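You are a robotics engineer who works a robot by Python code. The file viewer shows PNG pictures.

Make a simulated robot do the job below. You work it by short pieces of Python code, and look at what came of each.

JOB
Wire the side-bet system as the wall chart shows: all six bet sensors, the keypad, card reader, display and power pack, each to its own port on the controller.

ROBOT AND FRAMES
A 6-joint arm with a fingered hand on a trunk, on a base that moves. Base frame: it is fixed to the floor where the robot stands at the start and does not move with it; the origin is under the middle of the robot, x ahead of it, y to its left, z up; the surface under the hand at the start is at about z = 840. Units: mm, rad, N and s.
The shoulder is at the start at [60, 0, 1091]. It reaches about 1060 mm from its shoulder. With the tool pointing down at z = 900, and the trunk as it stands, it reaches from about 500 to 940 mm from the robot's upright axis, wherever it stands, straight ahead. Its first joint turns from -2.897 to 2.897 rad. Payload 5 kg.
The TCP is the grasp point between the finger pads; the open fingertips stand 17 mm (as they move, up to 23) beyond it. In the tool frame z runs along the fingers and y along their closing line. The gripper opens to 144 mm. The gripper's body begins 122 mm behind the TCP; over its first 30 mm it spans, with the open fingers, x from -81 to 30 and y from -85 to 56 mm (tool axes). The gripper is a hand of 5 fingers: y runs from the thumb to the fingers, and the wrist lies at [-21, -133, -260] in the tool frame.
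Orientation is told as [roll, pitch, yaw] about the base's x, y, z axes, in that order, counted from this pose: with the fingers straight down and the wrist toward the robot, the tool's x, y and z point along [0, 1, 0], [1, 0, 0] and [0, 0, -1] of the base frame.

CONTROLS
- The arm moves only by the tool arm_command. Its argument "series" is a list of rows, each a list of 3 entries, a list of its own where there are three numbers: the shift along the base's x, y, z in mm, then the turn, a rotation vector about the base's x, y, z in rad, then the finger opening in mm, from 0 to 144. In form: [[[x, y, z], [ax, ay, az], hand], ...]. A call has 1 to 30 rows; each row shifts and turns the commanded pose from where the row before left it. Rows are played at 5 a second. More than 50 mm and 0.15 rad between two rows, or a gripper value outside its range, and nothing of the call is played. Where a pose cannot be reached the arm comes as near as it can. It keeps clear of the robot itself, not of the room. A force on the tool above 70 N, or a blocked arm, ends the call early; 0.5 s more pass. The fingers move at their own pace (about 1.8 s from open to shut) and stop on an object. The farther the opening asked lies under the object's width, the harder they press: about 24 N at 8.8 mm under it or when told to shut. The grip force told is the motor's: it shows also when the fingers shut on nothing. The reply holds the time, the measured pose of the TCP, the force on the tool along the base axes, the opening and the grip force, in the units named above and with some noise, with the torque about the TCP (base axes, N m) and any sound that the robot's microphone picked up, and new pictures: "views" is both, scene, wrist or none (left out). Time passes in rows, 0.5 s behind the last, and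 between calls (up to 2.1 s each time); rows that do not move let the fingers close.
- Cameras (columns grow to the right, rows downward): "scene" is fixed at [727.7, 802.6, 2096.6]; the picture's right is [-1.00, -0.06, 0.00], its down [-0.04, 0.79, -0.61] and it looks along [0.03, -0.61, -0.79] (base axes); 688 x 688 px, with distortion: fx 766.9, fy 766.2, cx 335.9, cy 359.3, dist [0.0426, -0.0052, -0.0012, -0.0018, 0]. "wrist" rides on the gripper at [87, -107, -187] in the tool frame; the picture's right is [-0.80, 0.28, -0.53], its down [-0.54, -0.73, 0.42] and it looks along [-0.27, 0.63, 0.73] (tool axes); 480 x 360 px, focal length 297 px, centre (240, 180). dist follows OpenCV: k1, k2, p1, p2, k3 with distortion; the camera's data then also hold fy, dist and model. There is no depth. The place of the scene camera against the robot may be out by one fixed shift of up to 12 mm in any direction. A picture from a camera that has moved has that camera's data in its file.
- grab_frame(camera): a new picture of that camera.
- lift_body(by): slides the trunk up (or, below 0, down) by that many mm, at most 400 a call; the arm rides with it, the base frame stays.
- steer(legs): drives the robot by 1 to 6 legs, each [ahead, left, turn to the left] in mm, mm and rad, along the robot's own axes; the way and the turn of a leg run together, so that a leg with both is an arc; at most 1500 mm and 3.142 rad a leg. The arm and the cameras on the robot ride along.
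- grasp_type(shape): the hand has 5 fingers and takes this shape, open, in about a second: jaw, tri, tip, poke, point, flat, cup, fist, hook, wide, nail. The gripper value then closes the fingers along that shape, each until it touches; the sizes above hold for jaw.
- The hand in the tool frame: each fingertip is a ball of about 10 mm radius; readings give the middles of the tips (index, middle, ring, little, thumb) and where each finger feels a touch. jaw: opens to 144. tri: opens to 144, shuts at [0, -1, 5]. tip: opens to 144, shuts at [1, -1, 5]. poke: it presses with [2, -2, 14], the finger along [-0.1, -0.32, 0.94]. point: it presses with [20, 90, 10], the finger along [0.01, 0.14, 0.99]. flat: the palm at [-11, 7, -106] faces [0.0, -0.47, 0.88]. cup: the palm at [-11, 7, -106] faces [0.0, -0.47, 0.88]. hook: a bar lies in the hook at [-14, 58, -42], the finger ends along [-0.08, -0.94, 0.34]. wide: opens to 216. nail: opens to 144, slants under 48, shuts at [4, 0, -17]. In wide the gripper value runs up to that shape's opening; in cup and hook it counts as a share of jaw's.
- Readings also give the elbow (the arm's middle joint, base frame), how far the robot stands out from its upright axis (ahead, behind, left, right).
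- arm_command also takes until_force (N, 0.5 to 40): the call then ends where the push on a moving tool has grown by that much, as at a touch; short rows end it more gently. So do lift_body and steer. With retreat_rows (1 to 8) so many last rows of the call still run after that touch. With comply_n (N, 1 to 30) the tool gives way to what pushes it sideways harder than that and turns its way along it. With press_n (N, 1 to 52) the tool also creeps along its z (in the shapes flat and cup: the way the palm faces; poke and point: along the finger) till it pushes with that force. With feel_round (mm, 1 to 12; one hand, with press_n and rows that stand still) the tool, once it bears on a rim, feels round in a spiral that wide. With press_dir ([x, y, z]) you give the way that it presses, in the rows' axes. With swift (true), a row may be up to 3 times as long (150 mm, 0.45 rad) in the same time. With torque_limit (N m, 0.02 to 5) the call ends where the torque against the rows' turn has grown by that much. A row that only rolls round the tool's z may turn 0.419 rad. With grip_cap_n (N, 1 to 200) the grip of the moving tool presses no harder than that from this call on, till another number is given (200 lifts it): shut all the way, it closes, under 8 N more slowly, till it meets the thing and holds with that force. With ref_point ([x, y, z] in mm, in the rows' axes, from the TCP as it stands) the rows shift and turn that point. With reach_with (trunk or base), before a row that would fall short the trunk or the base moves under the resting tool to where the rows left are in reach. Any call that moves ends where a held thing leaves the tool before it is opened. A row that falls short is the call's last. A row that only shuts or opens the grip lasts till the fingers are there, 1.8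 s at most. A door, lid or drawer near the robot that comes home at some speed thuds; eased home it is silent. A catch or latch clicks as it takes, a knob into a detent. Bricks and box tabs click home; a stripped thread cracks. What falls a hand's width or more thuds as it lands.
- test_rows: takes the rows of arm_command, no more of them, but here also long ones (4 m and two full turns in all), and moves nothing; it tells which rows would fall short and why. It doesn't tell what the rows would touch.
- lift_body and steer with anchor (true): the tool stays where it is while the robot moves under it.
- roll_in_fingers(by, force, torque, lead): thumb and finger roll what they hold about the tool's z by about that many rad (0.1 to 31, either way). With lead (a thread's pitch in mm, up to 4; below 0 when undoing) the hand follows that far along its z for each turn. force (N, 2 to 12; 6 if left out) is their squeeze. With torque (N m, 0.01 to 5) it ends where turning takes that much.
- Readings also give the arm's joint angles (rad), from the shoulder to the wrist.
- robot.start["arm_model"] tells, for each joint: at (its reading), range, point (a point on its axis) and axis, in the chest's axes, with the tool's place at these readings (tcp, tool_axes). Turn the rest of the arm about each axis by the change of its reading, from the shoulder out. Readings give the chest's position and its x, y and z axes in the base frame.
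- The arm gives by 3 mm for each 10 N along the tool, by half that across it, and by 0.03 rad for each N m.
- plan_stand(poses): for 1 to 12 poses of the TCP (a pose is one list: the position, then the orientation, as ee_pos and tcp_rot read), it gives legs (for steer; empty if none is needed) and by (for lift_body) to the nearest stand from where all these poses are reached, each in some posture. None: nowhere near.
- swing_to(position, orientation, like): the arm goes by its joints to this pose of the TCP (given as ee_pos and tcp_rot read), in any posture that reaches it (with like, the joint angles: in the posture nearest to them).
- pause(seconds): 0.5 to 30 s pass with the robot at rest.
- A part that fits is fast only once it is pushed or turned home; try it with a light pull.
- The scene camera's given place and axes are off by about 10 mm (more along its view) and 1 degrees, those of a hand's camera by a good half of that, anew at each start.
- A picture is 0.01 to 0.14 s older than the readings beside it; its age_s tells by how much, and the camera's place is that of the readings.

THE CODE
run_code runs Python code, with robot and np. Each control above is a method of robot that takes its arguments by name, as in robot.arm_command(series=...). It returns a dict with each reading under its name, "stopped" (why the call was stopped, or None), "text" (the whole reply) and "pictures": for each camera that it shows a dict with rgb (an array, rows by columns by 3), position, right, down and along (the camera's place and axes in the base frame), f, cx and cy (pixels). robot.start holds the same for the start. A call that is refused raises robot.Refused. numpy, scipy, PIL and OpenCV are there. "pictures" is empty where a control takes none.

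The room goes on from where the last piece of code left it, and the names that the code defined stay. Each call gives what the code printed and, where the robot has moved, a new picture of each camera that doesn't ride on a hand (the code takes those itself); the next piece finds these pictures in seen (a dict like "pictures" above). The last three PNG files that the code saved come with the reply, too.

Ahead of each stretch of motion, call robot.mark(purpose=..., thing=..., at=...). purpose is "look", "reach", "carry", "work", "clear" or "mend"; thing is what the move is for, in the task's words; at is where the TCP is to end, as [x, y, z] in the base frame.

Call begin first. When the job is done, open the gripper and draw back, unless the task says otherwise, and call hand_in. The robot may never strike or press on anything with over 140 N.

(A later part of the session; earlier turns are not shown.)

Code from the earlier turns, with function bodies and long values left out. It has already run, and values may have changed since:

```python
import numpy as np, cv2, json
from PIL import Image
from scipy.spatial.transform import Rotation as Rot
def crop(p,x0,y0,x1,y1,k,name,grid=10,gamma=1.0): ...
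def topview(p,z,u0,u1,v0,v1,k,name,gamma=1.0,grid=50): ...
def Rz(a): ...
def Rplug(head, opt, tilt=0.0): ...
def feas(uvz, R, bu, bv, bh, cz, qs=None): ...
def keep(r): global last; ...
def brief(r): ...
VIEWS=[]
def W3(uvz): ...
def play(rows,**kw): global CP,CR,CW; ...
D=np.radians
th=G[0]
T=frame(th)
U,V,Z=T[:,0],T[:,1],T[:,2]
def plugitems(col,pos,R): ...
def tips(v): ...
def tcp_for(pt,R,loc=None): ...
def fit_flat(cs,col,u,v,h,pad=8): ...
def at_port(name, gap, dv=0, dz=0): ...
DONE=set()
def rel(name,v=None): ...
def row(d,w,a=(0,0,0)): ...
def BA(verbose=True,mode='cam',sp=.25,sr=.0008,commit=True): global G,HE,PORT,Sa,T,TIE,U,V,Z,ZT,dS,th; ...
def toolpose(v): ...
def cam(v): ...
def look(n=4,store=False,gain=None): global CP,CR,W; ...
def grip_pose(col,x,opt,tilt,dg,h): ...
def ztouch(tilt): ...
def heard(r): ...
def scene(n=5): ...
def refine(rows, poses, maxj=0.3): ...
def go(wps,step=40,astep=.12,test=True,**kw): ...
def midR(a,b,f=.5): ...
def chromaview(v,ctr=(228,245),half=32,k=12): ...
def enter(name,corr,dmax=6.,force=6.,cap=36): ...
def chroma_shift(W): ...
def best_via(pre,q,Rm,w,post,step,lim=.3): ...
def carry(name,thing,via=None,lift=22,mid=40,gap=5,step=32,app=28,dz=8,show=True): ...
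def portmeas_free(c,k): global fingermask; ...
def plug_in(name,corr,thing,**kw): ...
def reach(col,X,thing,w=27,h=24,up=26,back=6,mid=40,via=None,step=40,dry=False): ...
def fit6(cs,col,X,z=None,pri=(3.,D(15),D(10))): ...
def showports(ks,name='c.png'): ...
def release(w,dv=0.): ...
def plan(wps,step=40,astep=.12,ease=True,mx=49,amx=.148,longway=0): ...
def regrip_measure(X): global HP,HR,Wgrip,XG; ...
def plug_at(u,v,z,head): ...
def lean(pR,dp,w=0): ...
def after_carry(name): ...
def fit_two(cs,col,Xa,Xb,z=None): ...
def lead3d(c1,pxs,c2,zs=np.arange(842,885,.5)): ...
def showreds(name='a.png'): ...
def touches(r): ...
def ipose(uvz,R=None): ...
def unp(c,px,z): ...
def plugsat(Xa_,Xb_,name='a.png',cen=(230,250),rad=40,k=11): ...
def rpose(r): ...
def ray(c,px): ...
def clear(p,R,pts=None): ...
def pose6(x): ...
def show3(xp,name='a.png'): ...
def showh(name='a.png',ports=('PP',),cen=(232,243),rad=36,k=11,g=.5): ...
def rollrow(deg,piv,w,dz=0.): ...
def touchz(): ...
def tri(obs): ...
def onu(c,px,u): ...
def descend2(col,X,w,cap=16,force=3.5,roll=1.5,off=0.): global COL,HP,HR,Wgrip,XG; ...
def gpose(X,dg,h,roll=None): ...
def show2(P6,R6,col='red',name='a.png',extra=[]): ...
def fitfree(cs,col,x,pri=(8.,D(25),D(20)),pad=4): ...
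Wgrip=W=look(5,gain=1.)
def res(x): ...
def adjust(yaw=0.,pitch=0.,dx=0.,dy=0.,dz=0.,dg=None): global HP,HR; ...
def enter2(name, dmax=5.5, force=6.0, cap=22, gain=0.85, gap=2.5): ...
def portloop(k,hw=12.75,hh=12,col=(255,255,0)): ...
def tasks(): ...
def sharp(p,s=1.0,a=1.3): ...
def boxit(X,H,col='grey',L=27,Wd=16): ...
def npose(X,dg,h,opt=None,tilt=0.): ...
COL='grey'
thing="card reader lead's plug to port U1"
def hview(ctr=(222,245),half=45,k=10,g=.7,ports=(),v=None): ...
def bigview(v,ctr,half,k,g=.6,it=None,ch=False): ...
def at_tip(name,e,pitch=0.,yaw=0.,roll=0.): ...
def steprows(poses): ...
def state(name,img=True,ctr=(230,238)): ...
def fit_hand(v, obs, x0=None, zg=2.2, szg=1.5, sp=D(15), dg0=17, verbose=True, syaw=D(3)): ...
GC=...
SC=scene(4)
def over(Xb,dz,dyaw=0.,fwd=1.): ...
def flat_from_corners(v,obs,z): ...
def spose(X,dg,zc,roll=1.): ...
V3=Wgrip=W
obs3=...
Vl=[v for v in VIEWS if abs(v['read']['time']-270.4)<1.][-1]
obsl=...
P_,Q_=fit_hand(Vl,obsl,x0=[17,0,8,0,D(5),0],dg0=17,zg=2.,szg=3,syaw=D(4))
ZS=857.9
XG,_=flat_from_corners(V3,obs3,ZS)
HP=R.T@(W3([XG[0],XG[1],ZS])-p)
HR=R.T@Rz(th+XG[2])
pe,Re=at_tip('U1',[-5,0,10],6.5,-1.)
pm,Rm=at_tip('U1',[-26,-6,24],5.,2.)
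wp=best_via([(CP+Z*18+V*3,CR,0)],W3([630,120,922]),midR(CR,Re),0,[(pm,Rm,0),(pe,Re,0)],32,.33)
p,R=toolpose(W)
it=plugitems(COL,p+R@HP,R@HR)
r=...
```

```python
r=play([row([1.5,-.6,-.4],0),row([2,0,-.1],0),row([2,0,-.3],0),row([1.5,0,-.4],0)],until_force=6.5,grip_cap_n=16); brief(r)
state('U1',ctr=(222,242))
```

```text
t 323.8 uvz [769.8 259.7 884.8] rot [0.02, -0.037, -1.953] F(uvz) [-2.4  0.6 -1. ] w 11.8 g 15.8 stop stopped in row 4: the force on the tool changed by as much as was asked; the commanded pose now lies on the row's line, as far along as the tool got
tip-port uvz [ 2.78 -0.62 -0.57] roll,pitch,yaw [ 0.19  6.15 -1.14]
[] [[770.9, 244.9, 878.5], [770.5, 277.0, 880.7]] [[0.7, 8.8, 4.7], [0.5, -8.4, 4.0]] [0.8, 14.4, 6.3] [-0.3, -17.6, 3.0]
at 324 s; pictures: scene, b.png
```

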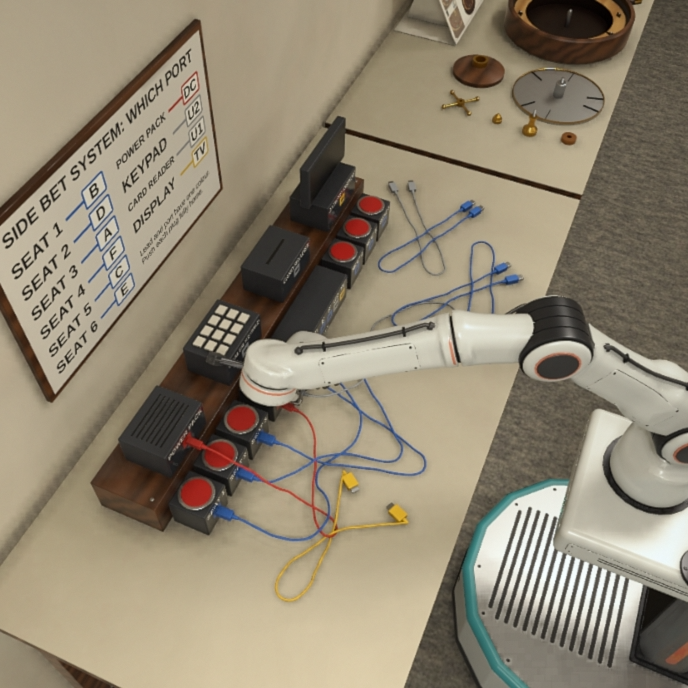

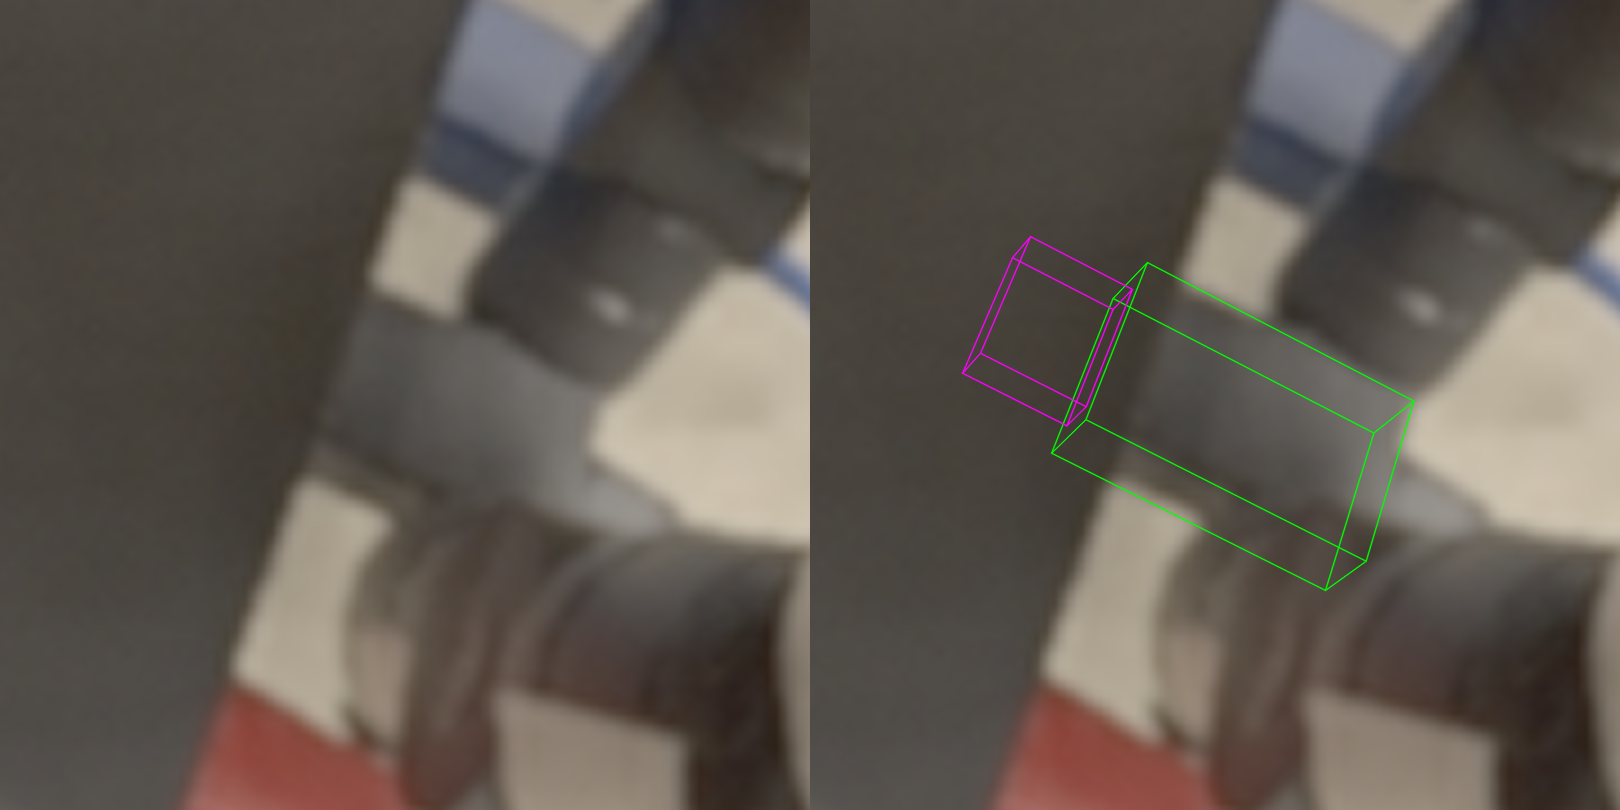

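```python
r=play(steprows([at_tip('U1',[3.2,-.3,-.3],4.5,-.7),at_tip('U1',[4.5,-.2,-.3],3.3,-.5),at_tip('U1',[6.,-.2,-.3],2.8,-.5),at_tip('U1',[7.5,-.2,-.3],2.5,-.5)]),until_force=9.,grip_cap_n=19); brief(r)
state('U1',ctr=(228,242))
```

```text
t 325.1 uvz [771.5 259.7 882.8] rot [0.072, -0.039, -1.943] F(uvz) [-9.   0.1  3.3] w 11.7 g 18.8 stop None
tip-port uvz [ 5.14 -0.24 -0.22] roll,pitch,yaw [-0.03  3.14 -0.49]
[] [[774.4, 245.0, 878.2], [772.3, 277.1, 879.3]] [[1.6, 11.5, 5.1], [-0.1, -9.2, 4.4]] [2.1, 14.4, 5.4] [-0.3, -17.6, 3.0]
at 325 s; pictures: scene, b.png
```

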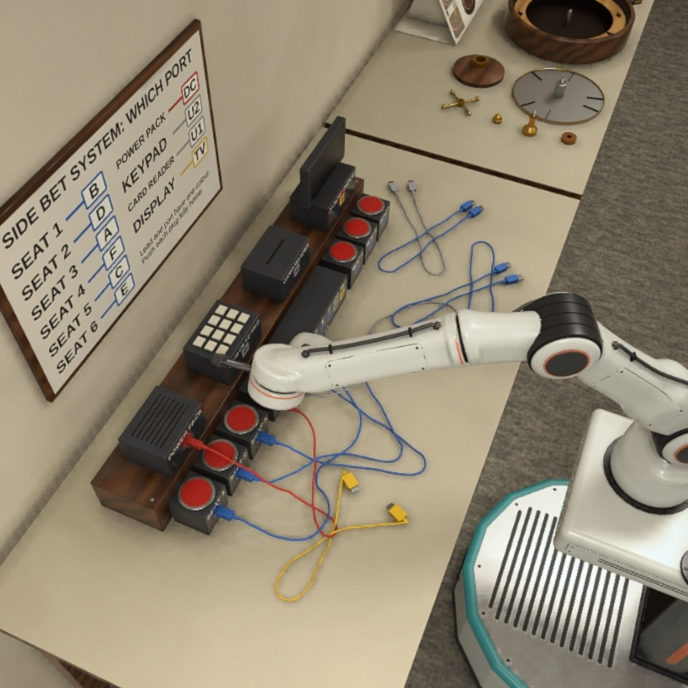

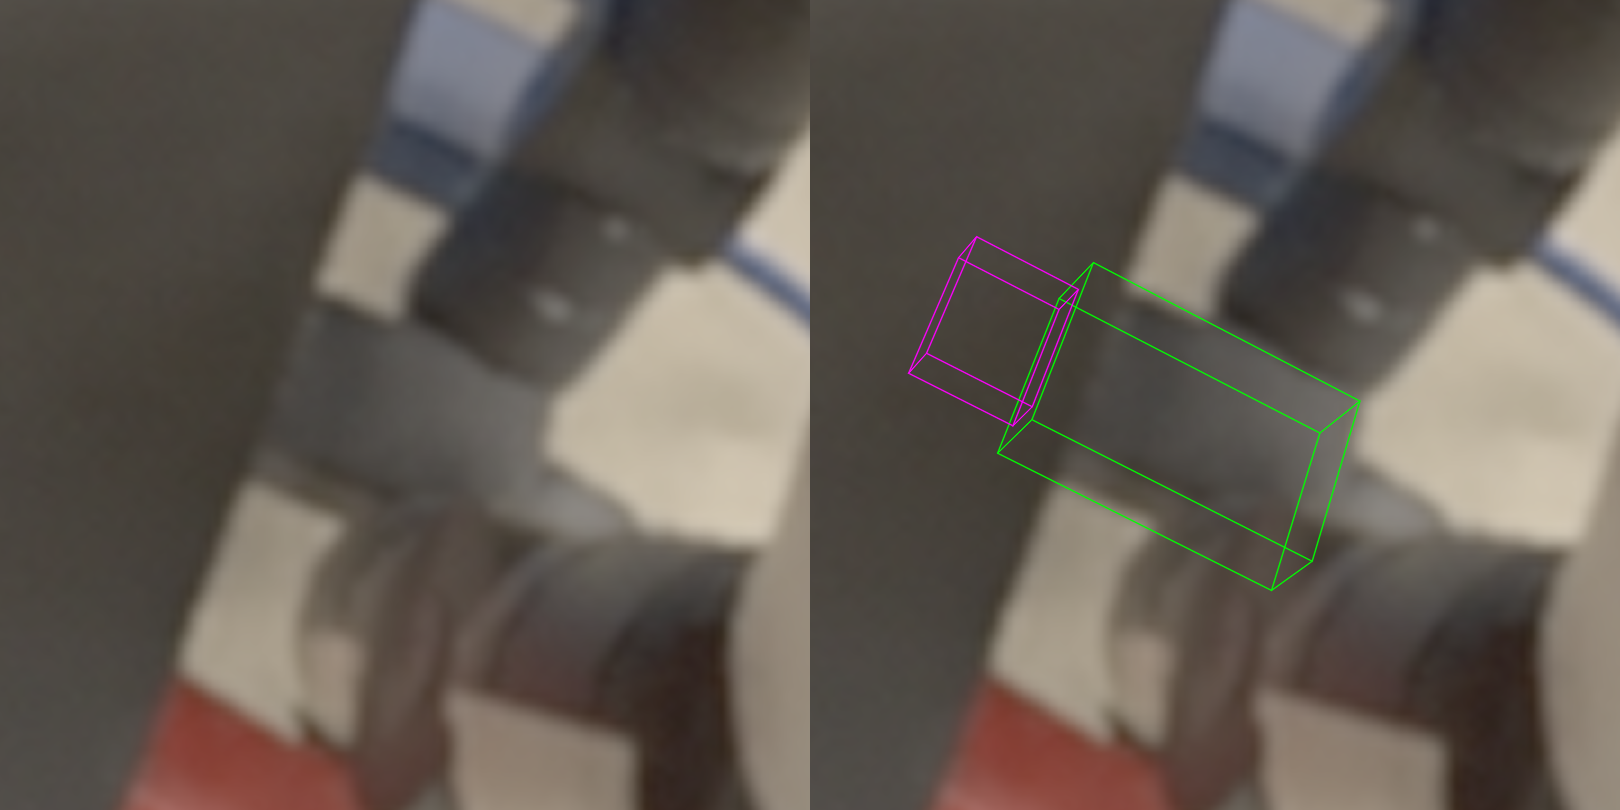

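```python
r=play([row([2.1,0,-.2],0),row([2.1,0,-.2],0),row([2.1,0,0],0),row([2.1,0,0],0)],until_force=14.,grip_cap_n=22); brief(r); print(r['text'][-300:])
state('U1',ctr=(228,242))
```

```text
t 326.4 uvz [777.4 259.3 883. ] rot [0.07, -0.037, -1.944] F(uvz) [-16.9   1.3   3.4] w 11.0 g 21.9 stop None
e tool's z of: [0.524, -1.571]
trunk travel left (down, up): [-408.0, 182.0]
robot x, y, heading: [103.0, 89.1, -0.358]
stands out: [807.0, 319.0, 336.0, 319.0]
chest position: [102.2, 93.9, 999.2]
chest axes: [[0.9374, -0.3483, -0.0001], [0.3483, 0.9374, -0.0012], [0.0005, 0.0011, 1.0]]
heard: snap
tip-port uvz [11.52  0.07  0.05] roll,pitch,yaw [ 0.03  3.26 -0.6 ]
['heard: snap'] [[779.6, 244.7, 877.5], [778.0, 276.2, 878.7]] [[0.8, 11.9, 5.3], [-1.5, -8.6, 3.9]] [0.9, 15.0, 6.4] [-1.1, -16.4, 3.9]
at 326 s; pictures: scene, b.png
```

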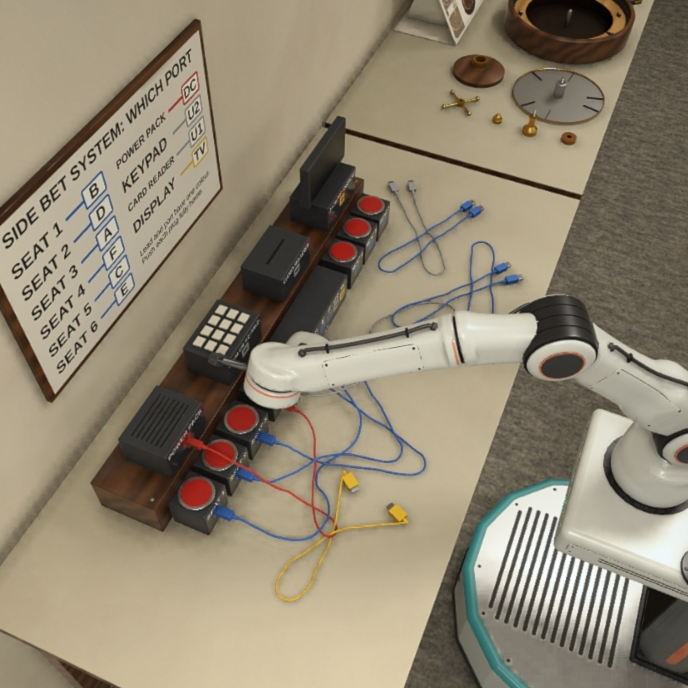

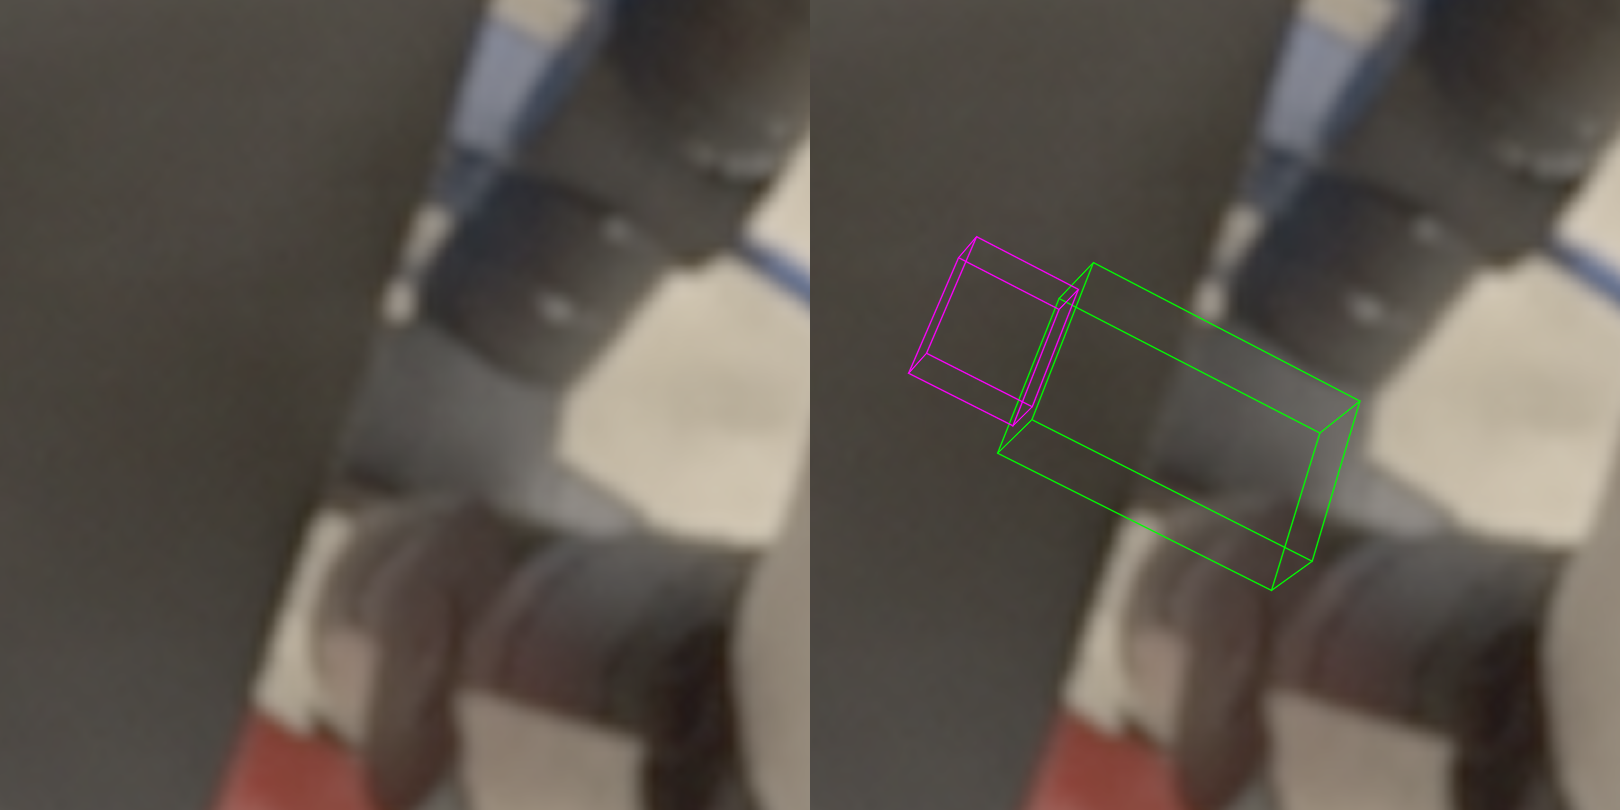

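```python
DONE.add('U1')
robot.mark(purpose="clear",thing="card reader lead's plug in U1",at=(CP-U*25+Z*45).round().tolist())
r=play([row([-3.5,0,0],15),row([-1,.2,1.5],16),row([0,.3,3],17),row([0,0,6],18),row([-3,0,12],20),row([-14,-4,18],22)]); brief(r); print(heard(r),r['touch'])
look(6,gain=1.,store=True); c=cam(W)
it=sum([plugitems(cl,PORT[n],Rz(th))[:1] for n,cl in(('U1','grey'),('A','blue'),('B','blue'),('DC','red'),('D','blue'))],[])
Image.fromarray(np.hstack([bigview(W,(195,225),75,6,g=.55),bigview(W,(195,225),75,6,g=.55,it=it)])).save('a.png')
SC=scene(4); topview(SC,845,380,900,-480,560,1.5,'b.png',grid=50);
```

```text
t 328.8 uvz [759.9 255.9 922.5] rot [0.077, -0.036, -1.941] F(uvz) [-1.  -0.1 -0.5] w 21.4 g 0.1 stop None
Traceback (most recent call last):
  File "code206", line 3, in <module>
    r=play([row([-3.5,0,0],15),row([-1,.2,1.5],16),row([0,.3,3],17),row([0,0,6],18),row([-3,0,12],20),row([-14,-4,18],22)]); brief(r); print(heard(r),r['touch'])
                                                                                                                                                      ~^^^^^^^^^
KeyError: 'touch'
at 329 s; pictures: scene
```

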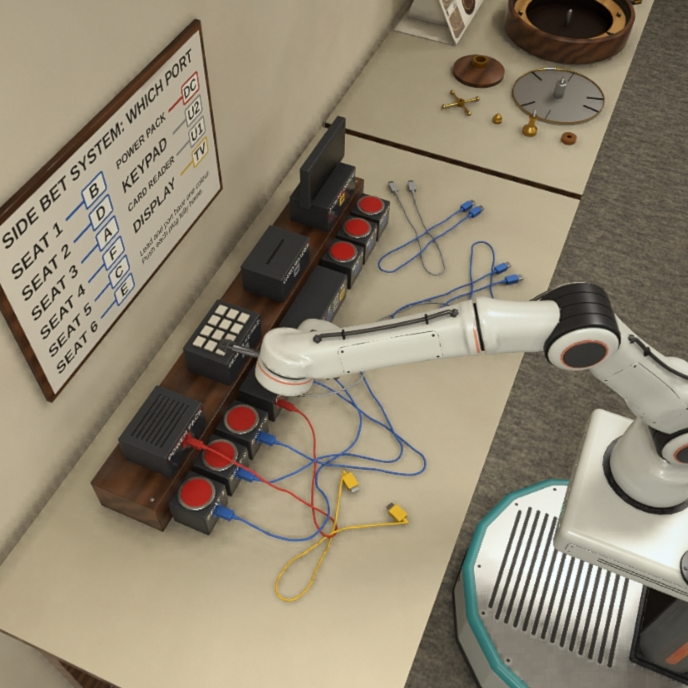

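```python
print(heard(last))
look(6,gain=1.,store=True); c=cam(W)
it=sum([plugitems(cl,PORT[n],Rz(th))[:1] for n,cl in(('U1','grey'),('A','blue'),('B','blue'),('DC','red'),('D','blue'))],[])
Image.fromarray(np.hstack([bigview(W,(195,235),70,6,g=.55),bigview(W,(195,235),70,6,g=.55,it=it)])).save('a.png')
SC=scene(4); topview(SC,845,380,900,-480,560,1.5,'b.png',grid=50); crop(W,0,0,480,360,3,'c.png',20,.7);
```

```text
[]
at 329 s; pictures: a.png, b.png, c.png
```

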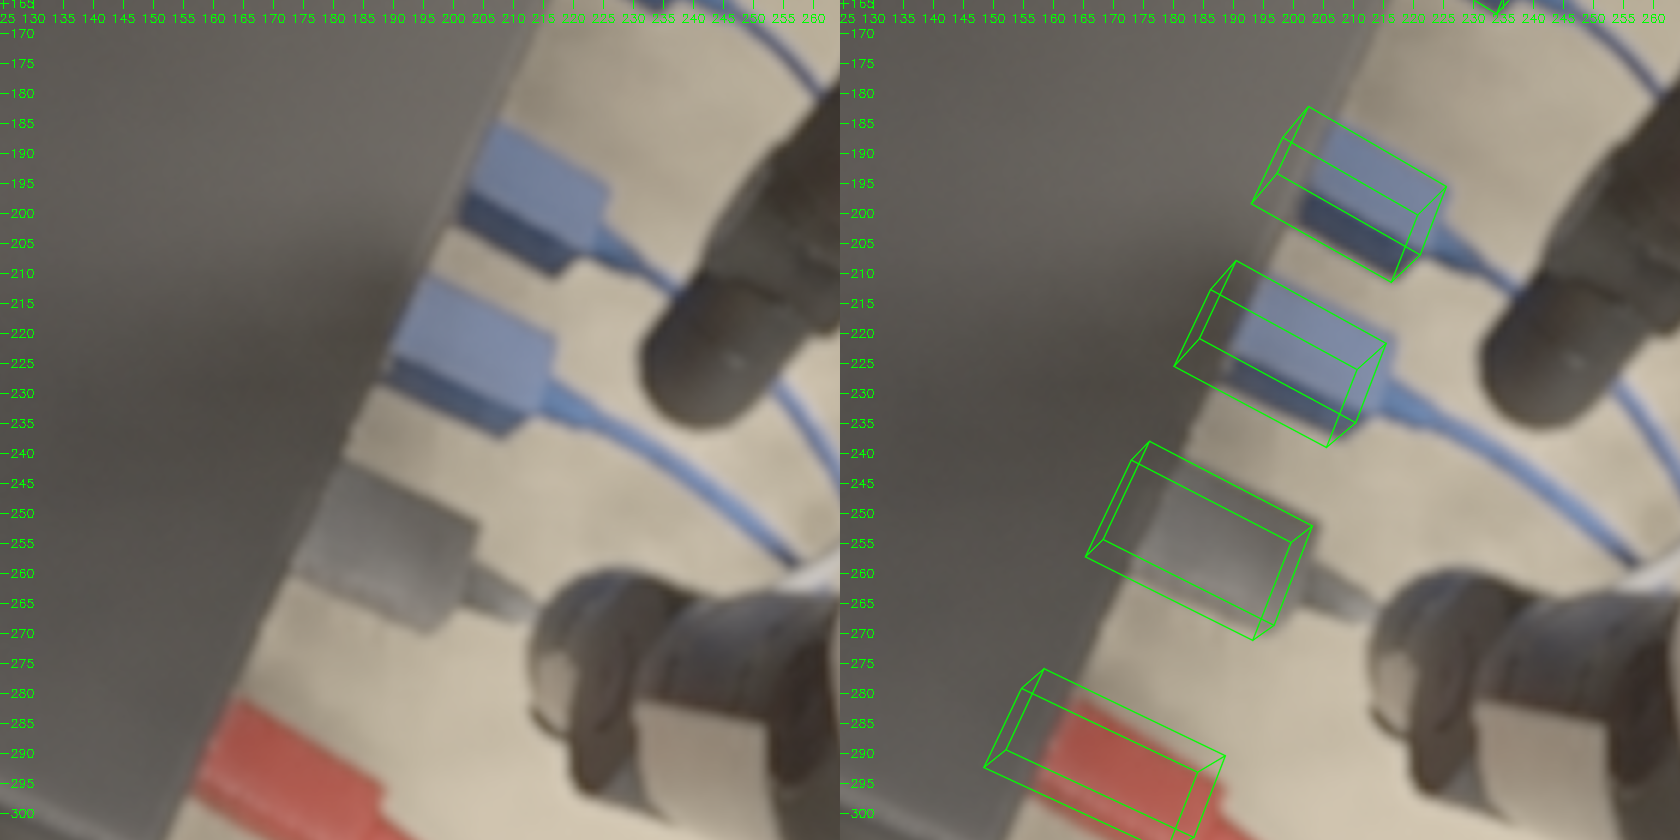

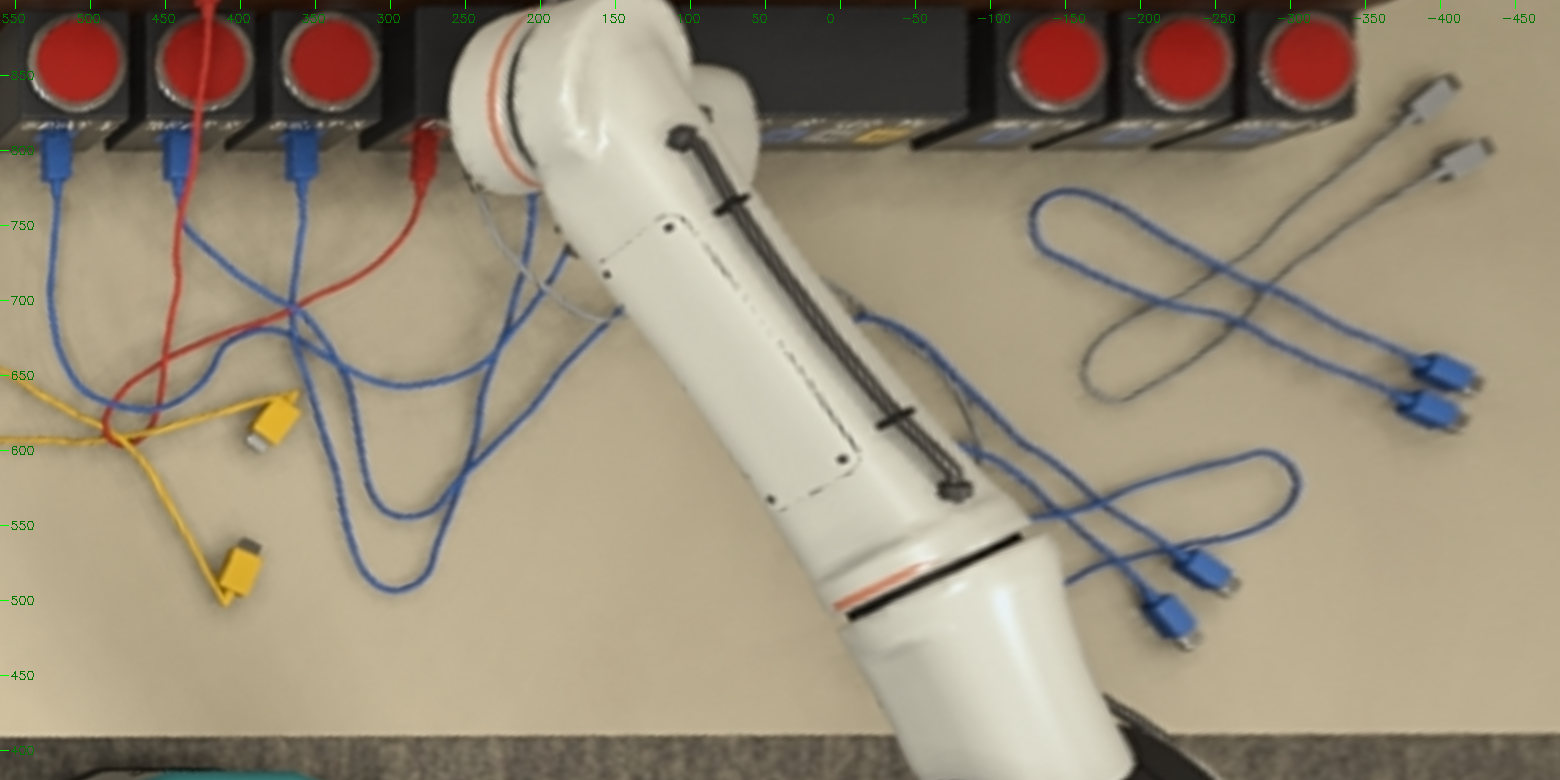

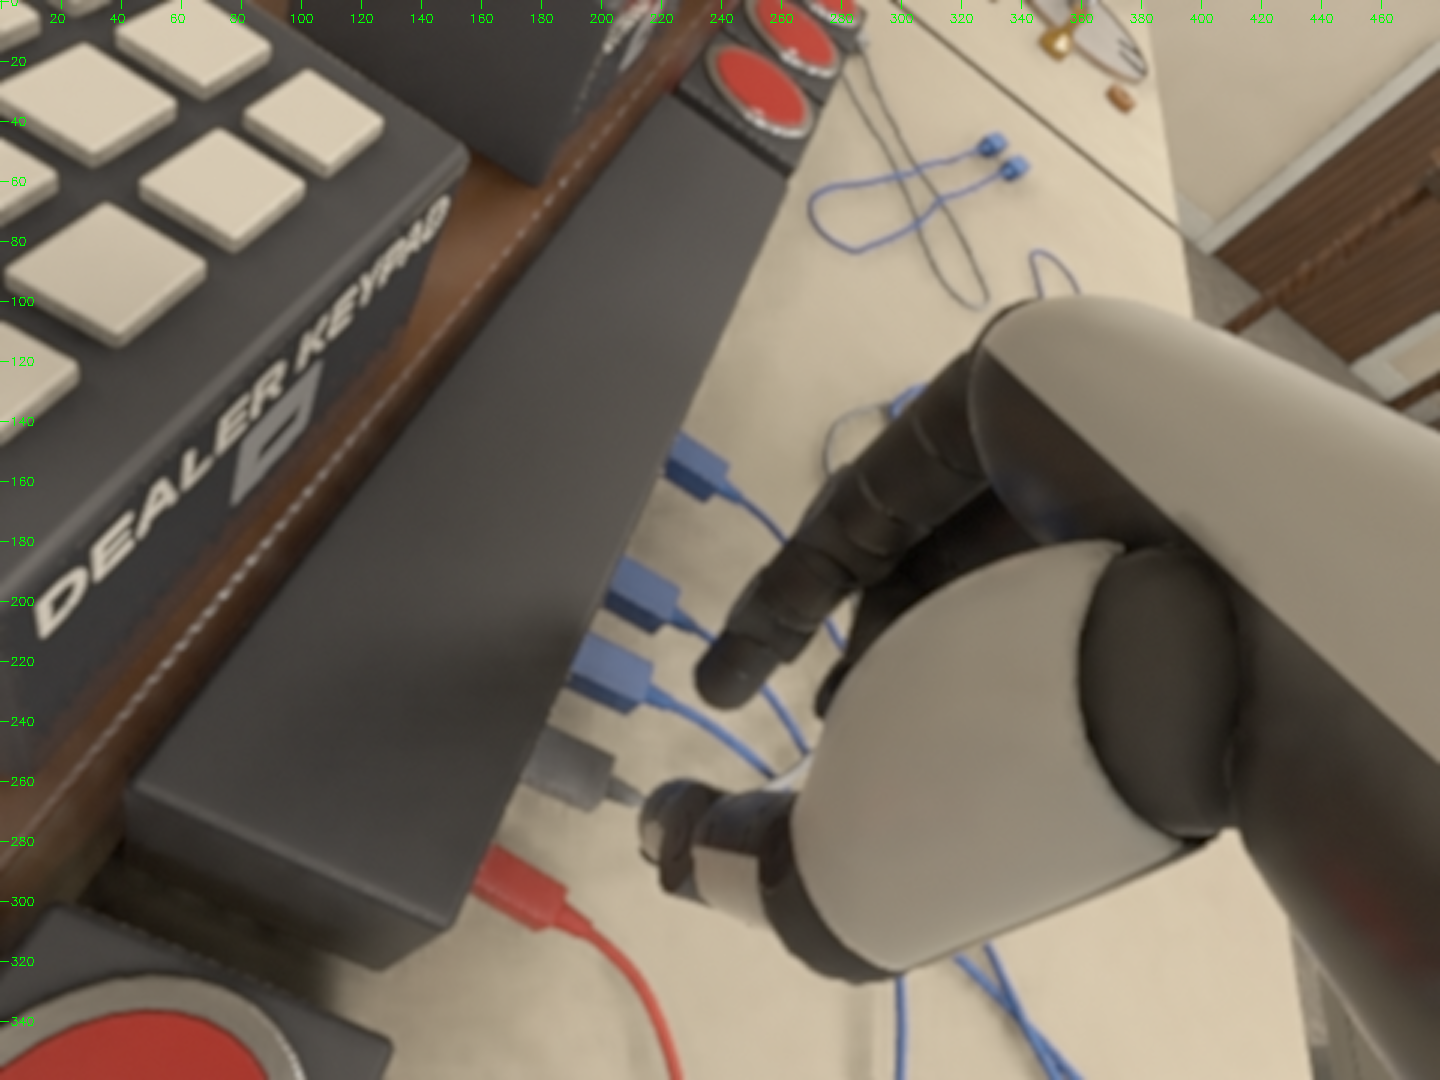

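```python
RP=dict(b4a=(533.7,-6.7,97.4),b4b=(470,-29,108),g1b=(549,18,95))
for n,x in dict(b5a=(480,-230,-142),b5b=(512,-252,-120),b6a=(620,-401,-116),b6b=(644,-410,-119)).items():
    f=fit_flat([SC],'blue',x[0],x[1],D(x[2])); RP[n]=(round(f[0],1),round(f[1],1),round(np.degrees(f[2]),1))
RP.update(g2a=(841,-402,-52),g2b=(800,-424,-65),ya=(606,388,160),yb=(520,420,-20)); print(RP)
def pickpose(n,opt,tl=5): x=RP[n]; return grip_pose('blue',[x[0],x[1],D(x[2])],opt,D(tl),20,853.5)
def portpose(n,opt,tl=5): R=Rplug(0,opt,D(tl)); return tcp_for(PORT[n]-U*17+Z*6,R),R
jobs=[('b4a','A',pickpose),('S5','A',portpose),('b4b','A',pickpose),('C','A',portpose),('b6a','B',pickpose),('b6b','B',pickpose),('S6','B',portpose),('E','B',portpose),('b5a','B',pickpose),('b5b','B',pickpose),('S4','B',portpose),('F','B',portpose),('g2a','B',pickpose),('g2b','B',pickpose),('U2','B',portpose),('KP','B',portpose),('KP','A',portpose),('g1b','A',pickpose),('CR','A',portpose),('TV','B',portpose),('TV','A',portpose),('DP','A',portpose),('DP','B',portpose),('ya','A',pickpose),('yb','A',pickpose),('yb','B',pickpose)]
stands=[(66,119),(66,20),(66,-80),(66,-160)]
for n,o,fn in jobs:
    p,R=fn(n,o); out=[]
    for bu,bv in stands:
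        f=feas(p@T,R,bu,bv,th,999); out.append('   --   ' if f is None else '%.2f/%.2f'%(f[0][3],f[1]))
    print('%4s %s'%(n,o),out)
```

```text
{'b4a': (533.7, -6.7, 97.4), 'b4b': (470, -29, 108), 'g1b': (549, 18, 95), 'b5a': (np.float64(478.6), np.float64(-225.9), np.float64(-140.9)), 'b5b': (np.float64(512.8), np.float64(-248.8), np.float64(-125.8)), 'b6a': (np.float64(620.6), np.float64(-400.5), np.float64(-115.9)), 'b6b': (np.float64(643.9), np.float64(-410.0), np.float64(-119.4)), 'g2a': (841, -402, -52), 'g2b': (800, -424, -65), 'ya': (606, 388, 160), 'yb': (520, 420, -20)}
 b4a A ['2.35/0.26', '2.48/0.19', '2.53/0.11', '2.51/0.08']
  S5 A ['1.35/0.30', '1.42/0.32', '1.42/0.32', '1.37/0.31']
 b4b A ['2.37/0.35', '2.54/0.28', '   --   ', '   --   ']
   C A ['1.32/0.29', '1.14/0.25', '0.83/0.17', '   --   ']
 b6a B ['1.56/0.21', '1.83/0.16', '2.03/0.12', '2.15/0.12']
 b6b B ['1.47/0.22', '1.75/0.17', '1.95/0.14', '2.06/0.14']
  S6 B ['   --   ', '   --   ', '0.80/0.19', '1.02/0.25']
   E B ['1.12/0.27', '1.21/0.30', '1.21/0.30', '1.16/0.28']
 b5a B ['2.30/0.13', '2.45/0.19', '2.52/0.26', '2.51/0.33']
 b5b B ['2.21/0.10', '2.38/0.11', '2.49/0.16', '2.51/0.23']
  S4 B ['0.62/0.14', '0.97/0.24', '1.14/0.28', '1.21/0.30']
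   F B ['1.07/0.26', '1.19/0.29', '1.22/0.30', '1.19/0.29']
 g2a B ['   --   ', '   --   ', '0.90/0.22', '1.16/0.27']
 g2b B ['   --   ', '0.78/0.19', '1.20/0.28', '1.41/0.29']
  U2 B ['1.01/0.25', '1.16/0.28', '1.22/0.30', '1.21/0.29']
  KP B ['   --   ', '   --   ', '   --   ', '   --   ']
  KP A ['   --   ', '   --   ', '   --   ', '   --   ']
 g1b A ['2.37/0.23', '2.47/0.15', '2.50/0.09', '2.45/0.09']
  CR A ['0.83/0.18', '0.69/0.14', '   --   ', '   --   ']
  TV B ['0.93/0.23', '1.12/0.27', '1.21/0.30', '1.22/0.30']
  TV A ['1.43/0.32', '1.39/0.31', '1.27/0.28', '1.11/0.24']
  DP A ['0.66/0.14', '0.82/0.18', '0.84/0.19', '0.78/0.17']
  DP B ['   --   ', '   --   ', '   --   ', '   --   ']
  ya A ['1.85/0.34', '1.74/0.31', '1.55/0.28', '1.34/0.27']
  yb A ['1.57/0.32', '1.20/0.23', '   --   ', '   --   ']
  yb B ['2.27/0.20', '2.10/0.16', '1.87/0.16', '1.64/0.19']
at 329 s; pictures: none, as the robot has not moved
```

```python
OPT='A'; TL=D(8); DG=18.; ROLL=1.5
thing="seat 5 lead's plug"
X=np.array([533.7,-6.7,D(97.4)])
pg,Rg=grip_pose('blue',X,OPT,TL,DG,ztouch(TL)+26)
robot.mark(purpose="reach",thing=thing,at=grip_pose('blue',X,OPT,TL,DG,ztouch(TL))[0].round().tolist())
wp=best_via([],W3([650,120,935]),midR(CR,Rg),25,[(pg,Rg,26)],42,.4)
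r=go(wp,42); print(r['joint angles'])
look(2,gain=1.); look(6,store=True); crop(W,0,0,480,360,3,'a.png',20,.7)
SC=scene(4); topview(SC,845,400,800,-400,200,2.5,'b.png',grid=50);
```

```text
via (30, 25, 6) jump 0.46 end q [ 0.66 -0.07  0.    2.29  0.66  0.83 -1.58]
t 333.4 uvz [537.5 -24.9 883.8] rot [0.143, -0.003, -0.224] F(uvz) [ 0.3  0.9 -0.4] w 23.8 g 0.1 stop None
[0.656, -0.073, 0.0, 2.29, 0.658, 0.84, -1.581]
at 333 s; pictures: scene, a.png, b.png
```

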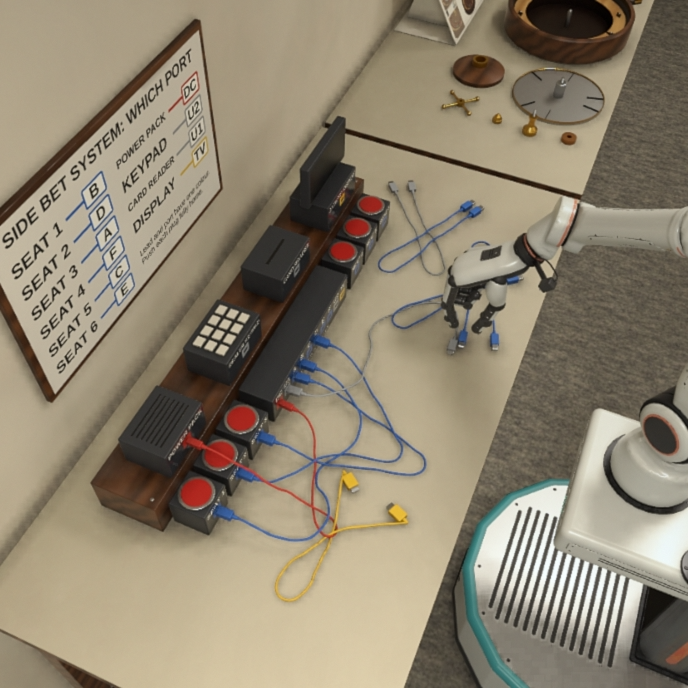

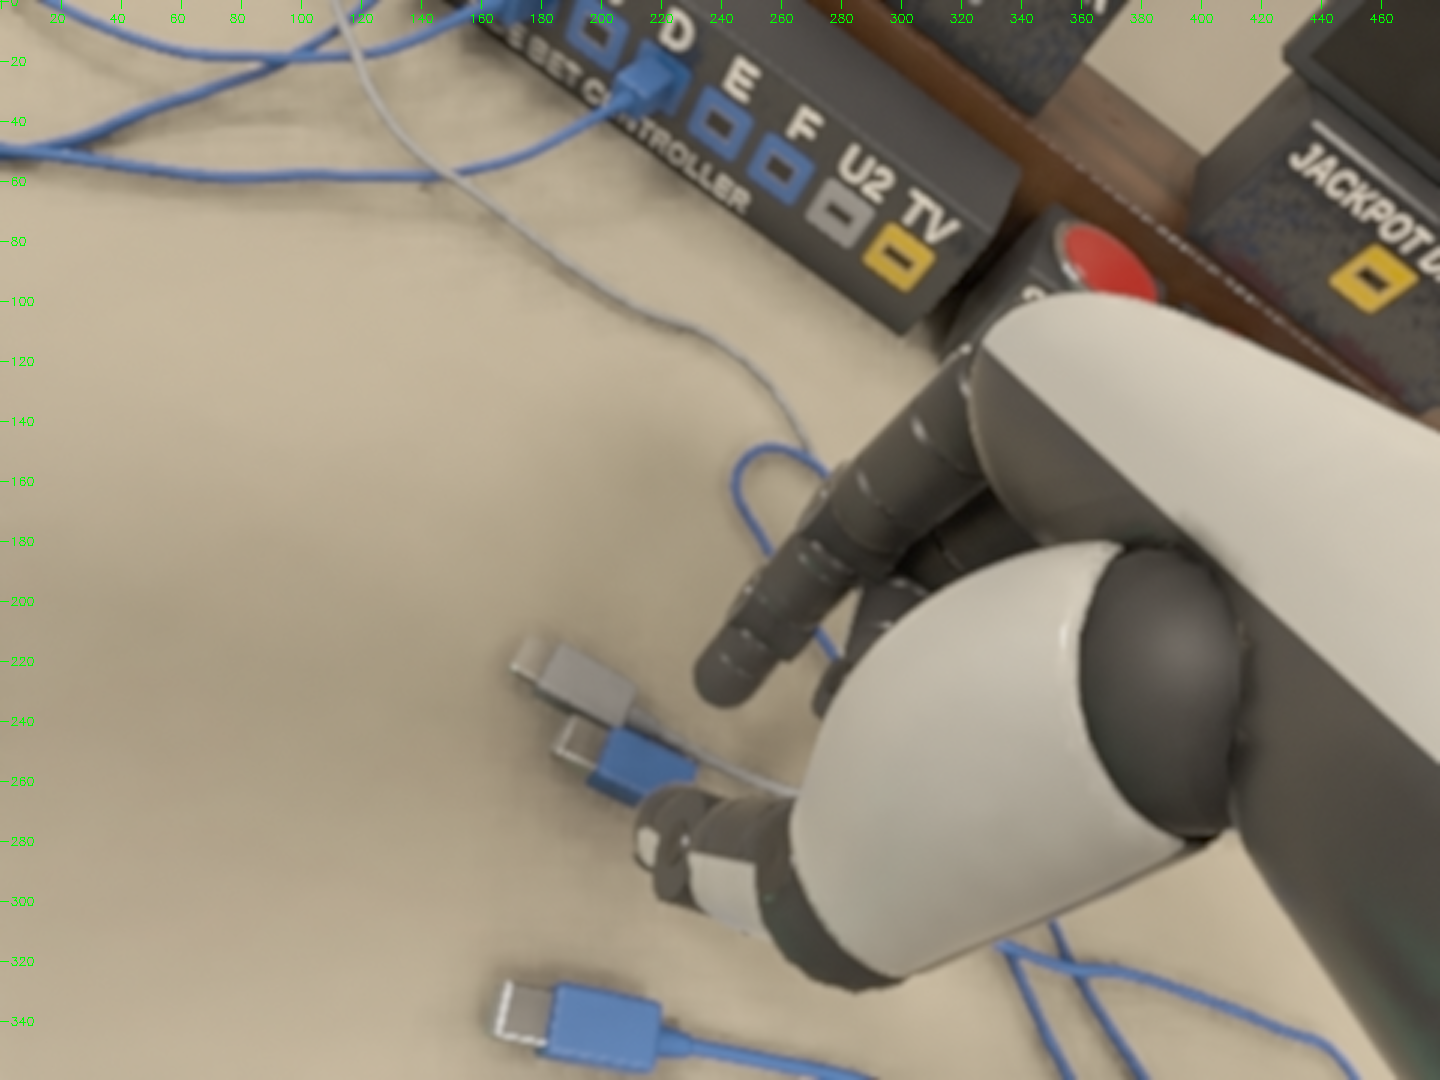

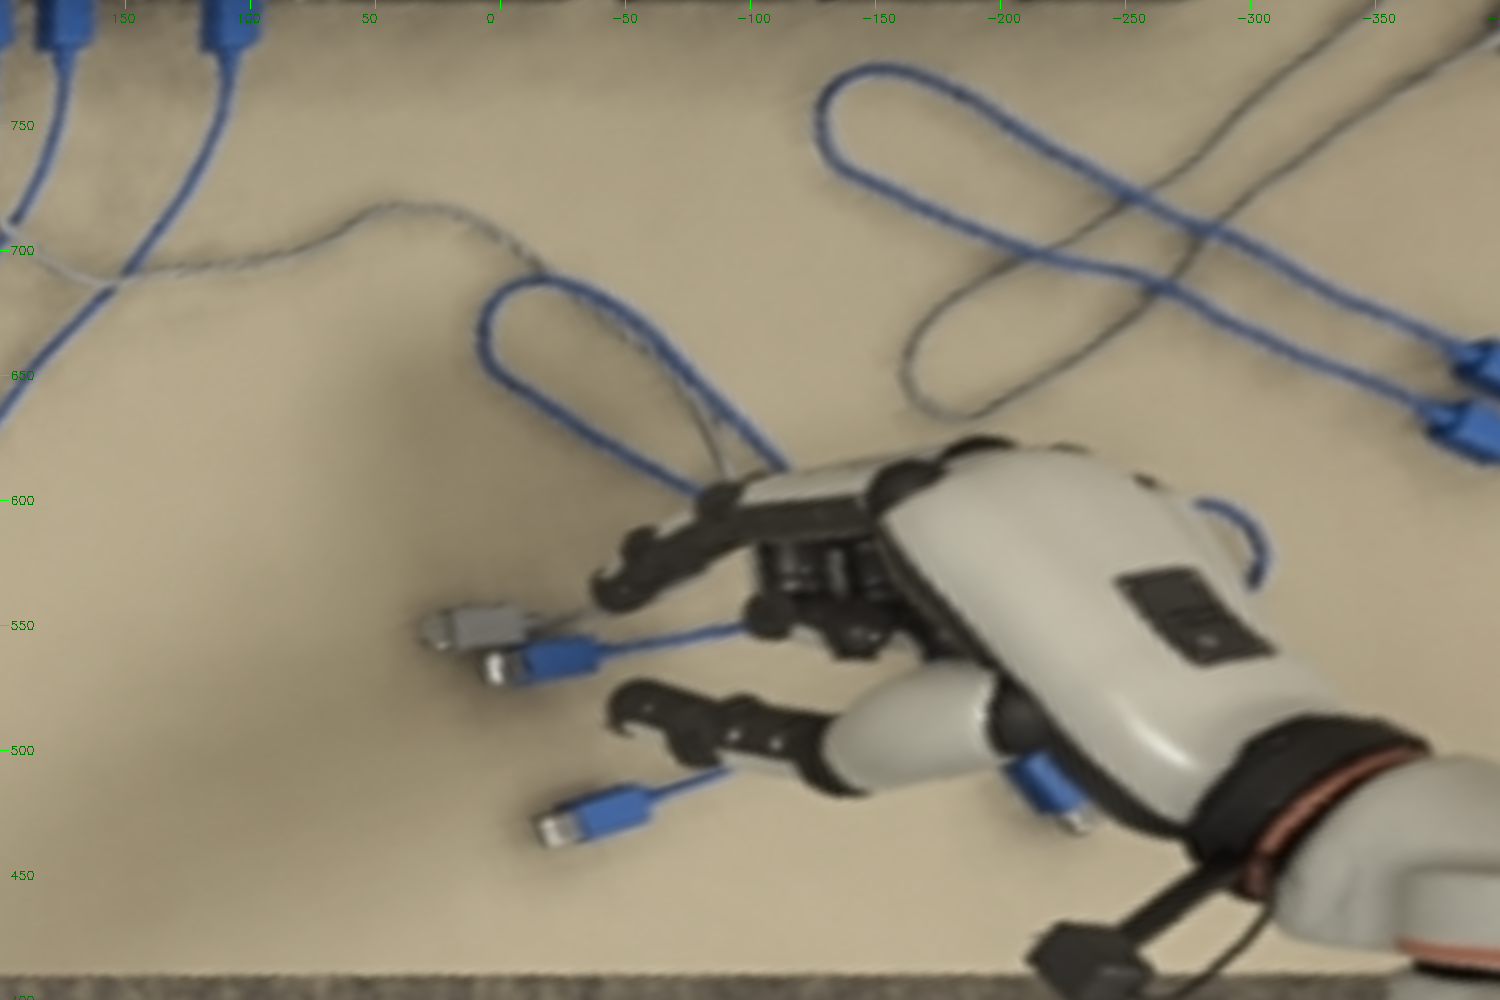

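```python
X2=fit_flat([cam(W)],'blue',*X); print(X2[:2],np.degrees(X2[2]))
f=fit_flat([cam(W),SC],'blue',470,-29,D(108)); RP['b4b']=(f[0],f[1],np.degrees(f[2])); print(RP['b4b'])
DG=20.
r=descend2('blue',X2,26,cap=14,force=3.5,roll=1.5)
Image.fromarray(hview(ctr=(222,242),half=45,k=9,g=.6)).save('b.png')
```

```text
[533.557  -6.076] 99.07929044779088
(np.float64(469.76721024537915), np.float64(-28.107340658295918), np.float64(108.24567211871556))
t 337.8 uvz [540.1 -25.9 858.6] rot [0.143, -0.024, -0.206] F(uvz) [-1.1  0.4  1.2] w 7.3 g 13.7 stop None
plug [531.576  -4.595] 109.8 pinch z 854.0 HP [20.586 -5.071 15.19 ] yaw in hand -11.2
tips [[552.4, -22.1, 853.2], [520.6, -28.8, 854.0]] touch [array([545.2, -24.8, 852.6]), array([529. , -26.4, 853. ])]
at 338 s; pictures: scene, b.png
```

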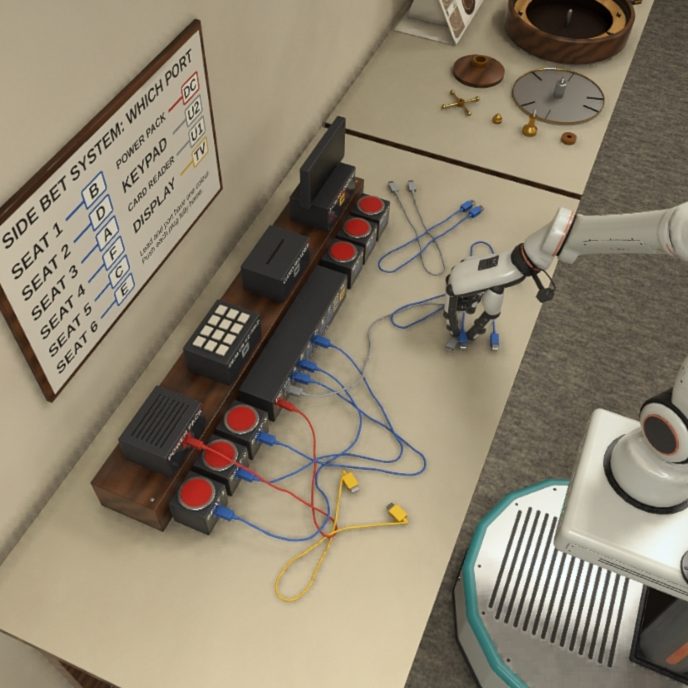

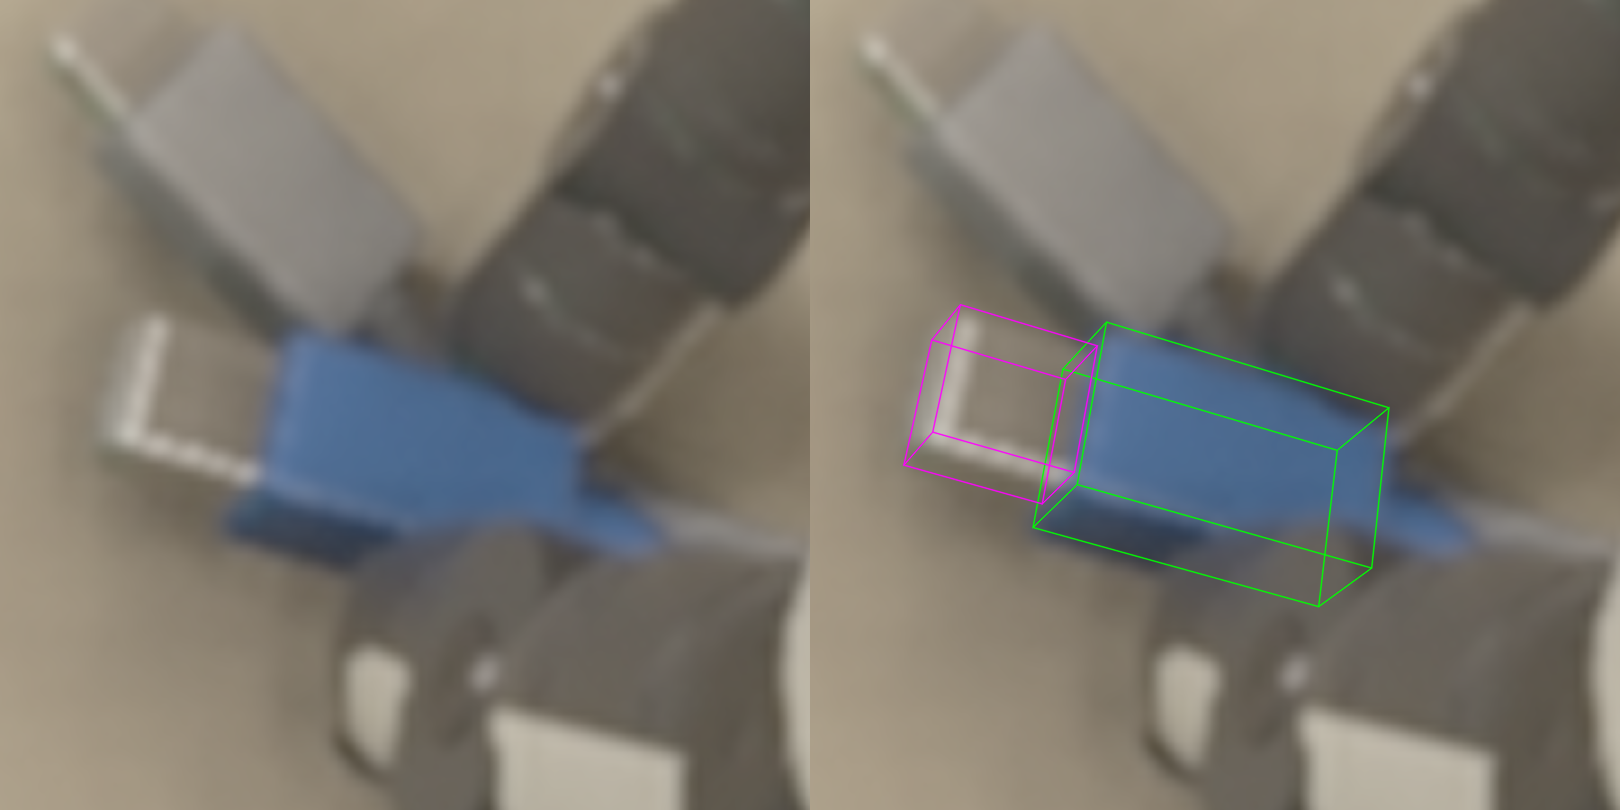

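```python
robot.mark(purpose="carry",thing=thing,at=at_port('S5',-12)[0].round().tolist())
r=play([row([0,0,6],0),row([1,-1,12],0)]); brief(r)
look(2,gain=1.); look(6,store=True); print((tips(W)@T).round(1).tolist(),touchz(),W['read']['fingertips'][0::4])
Image.fromarray(hview(ctr=(222,242),half=45,k=9,g=.6)).save('b.png')
```

```text
t 338.6 uvz [541.7 -27.1 875.4] rot [0.142, -0.026, -0.206] F(uvz) [-0.1  0.1 -0.2] w 7.3 g 13.8 stop None
[[554.2, -23.3, 869.4], [522.4, -30.1, 870.2]] [array([547.3, -25.2, 869.6]), array([531.6, -27. , 869.5])] [[1.3, 13.1, 6.1], [-0.4, -19.3, 4.3]]
at 339 s; pictures: scene, b.png
```

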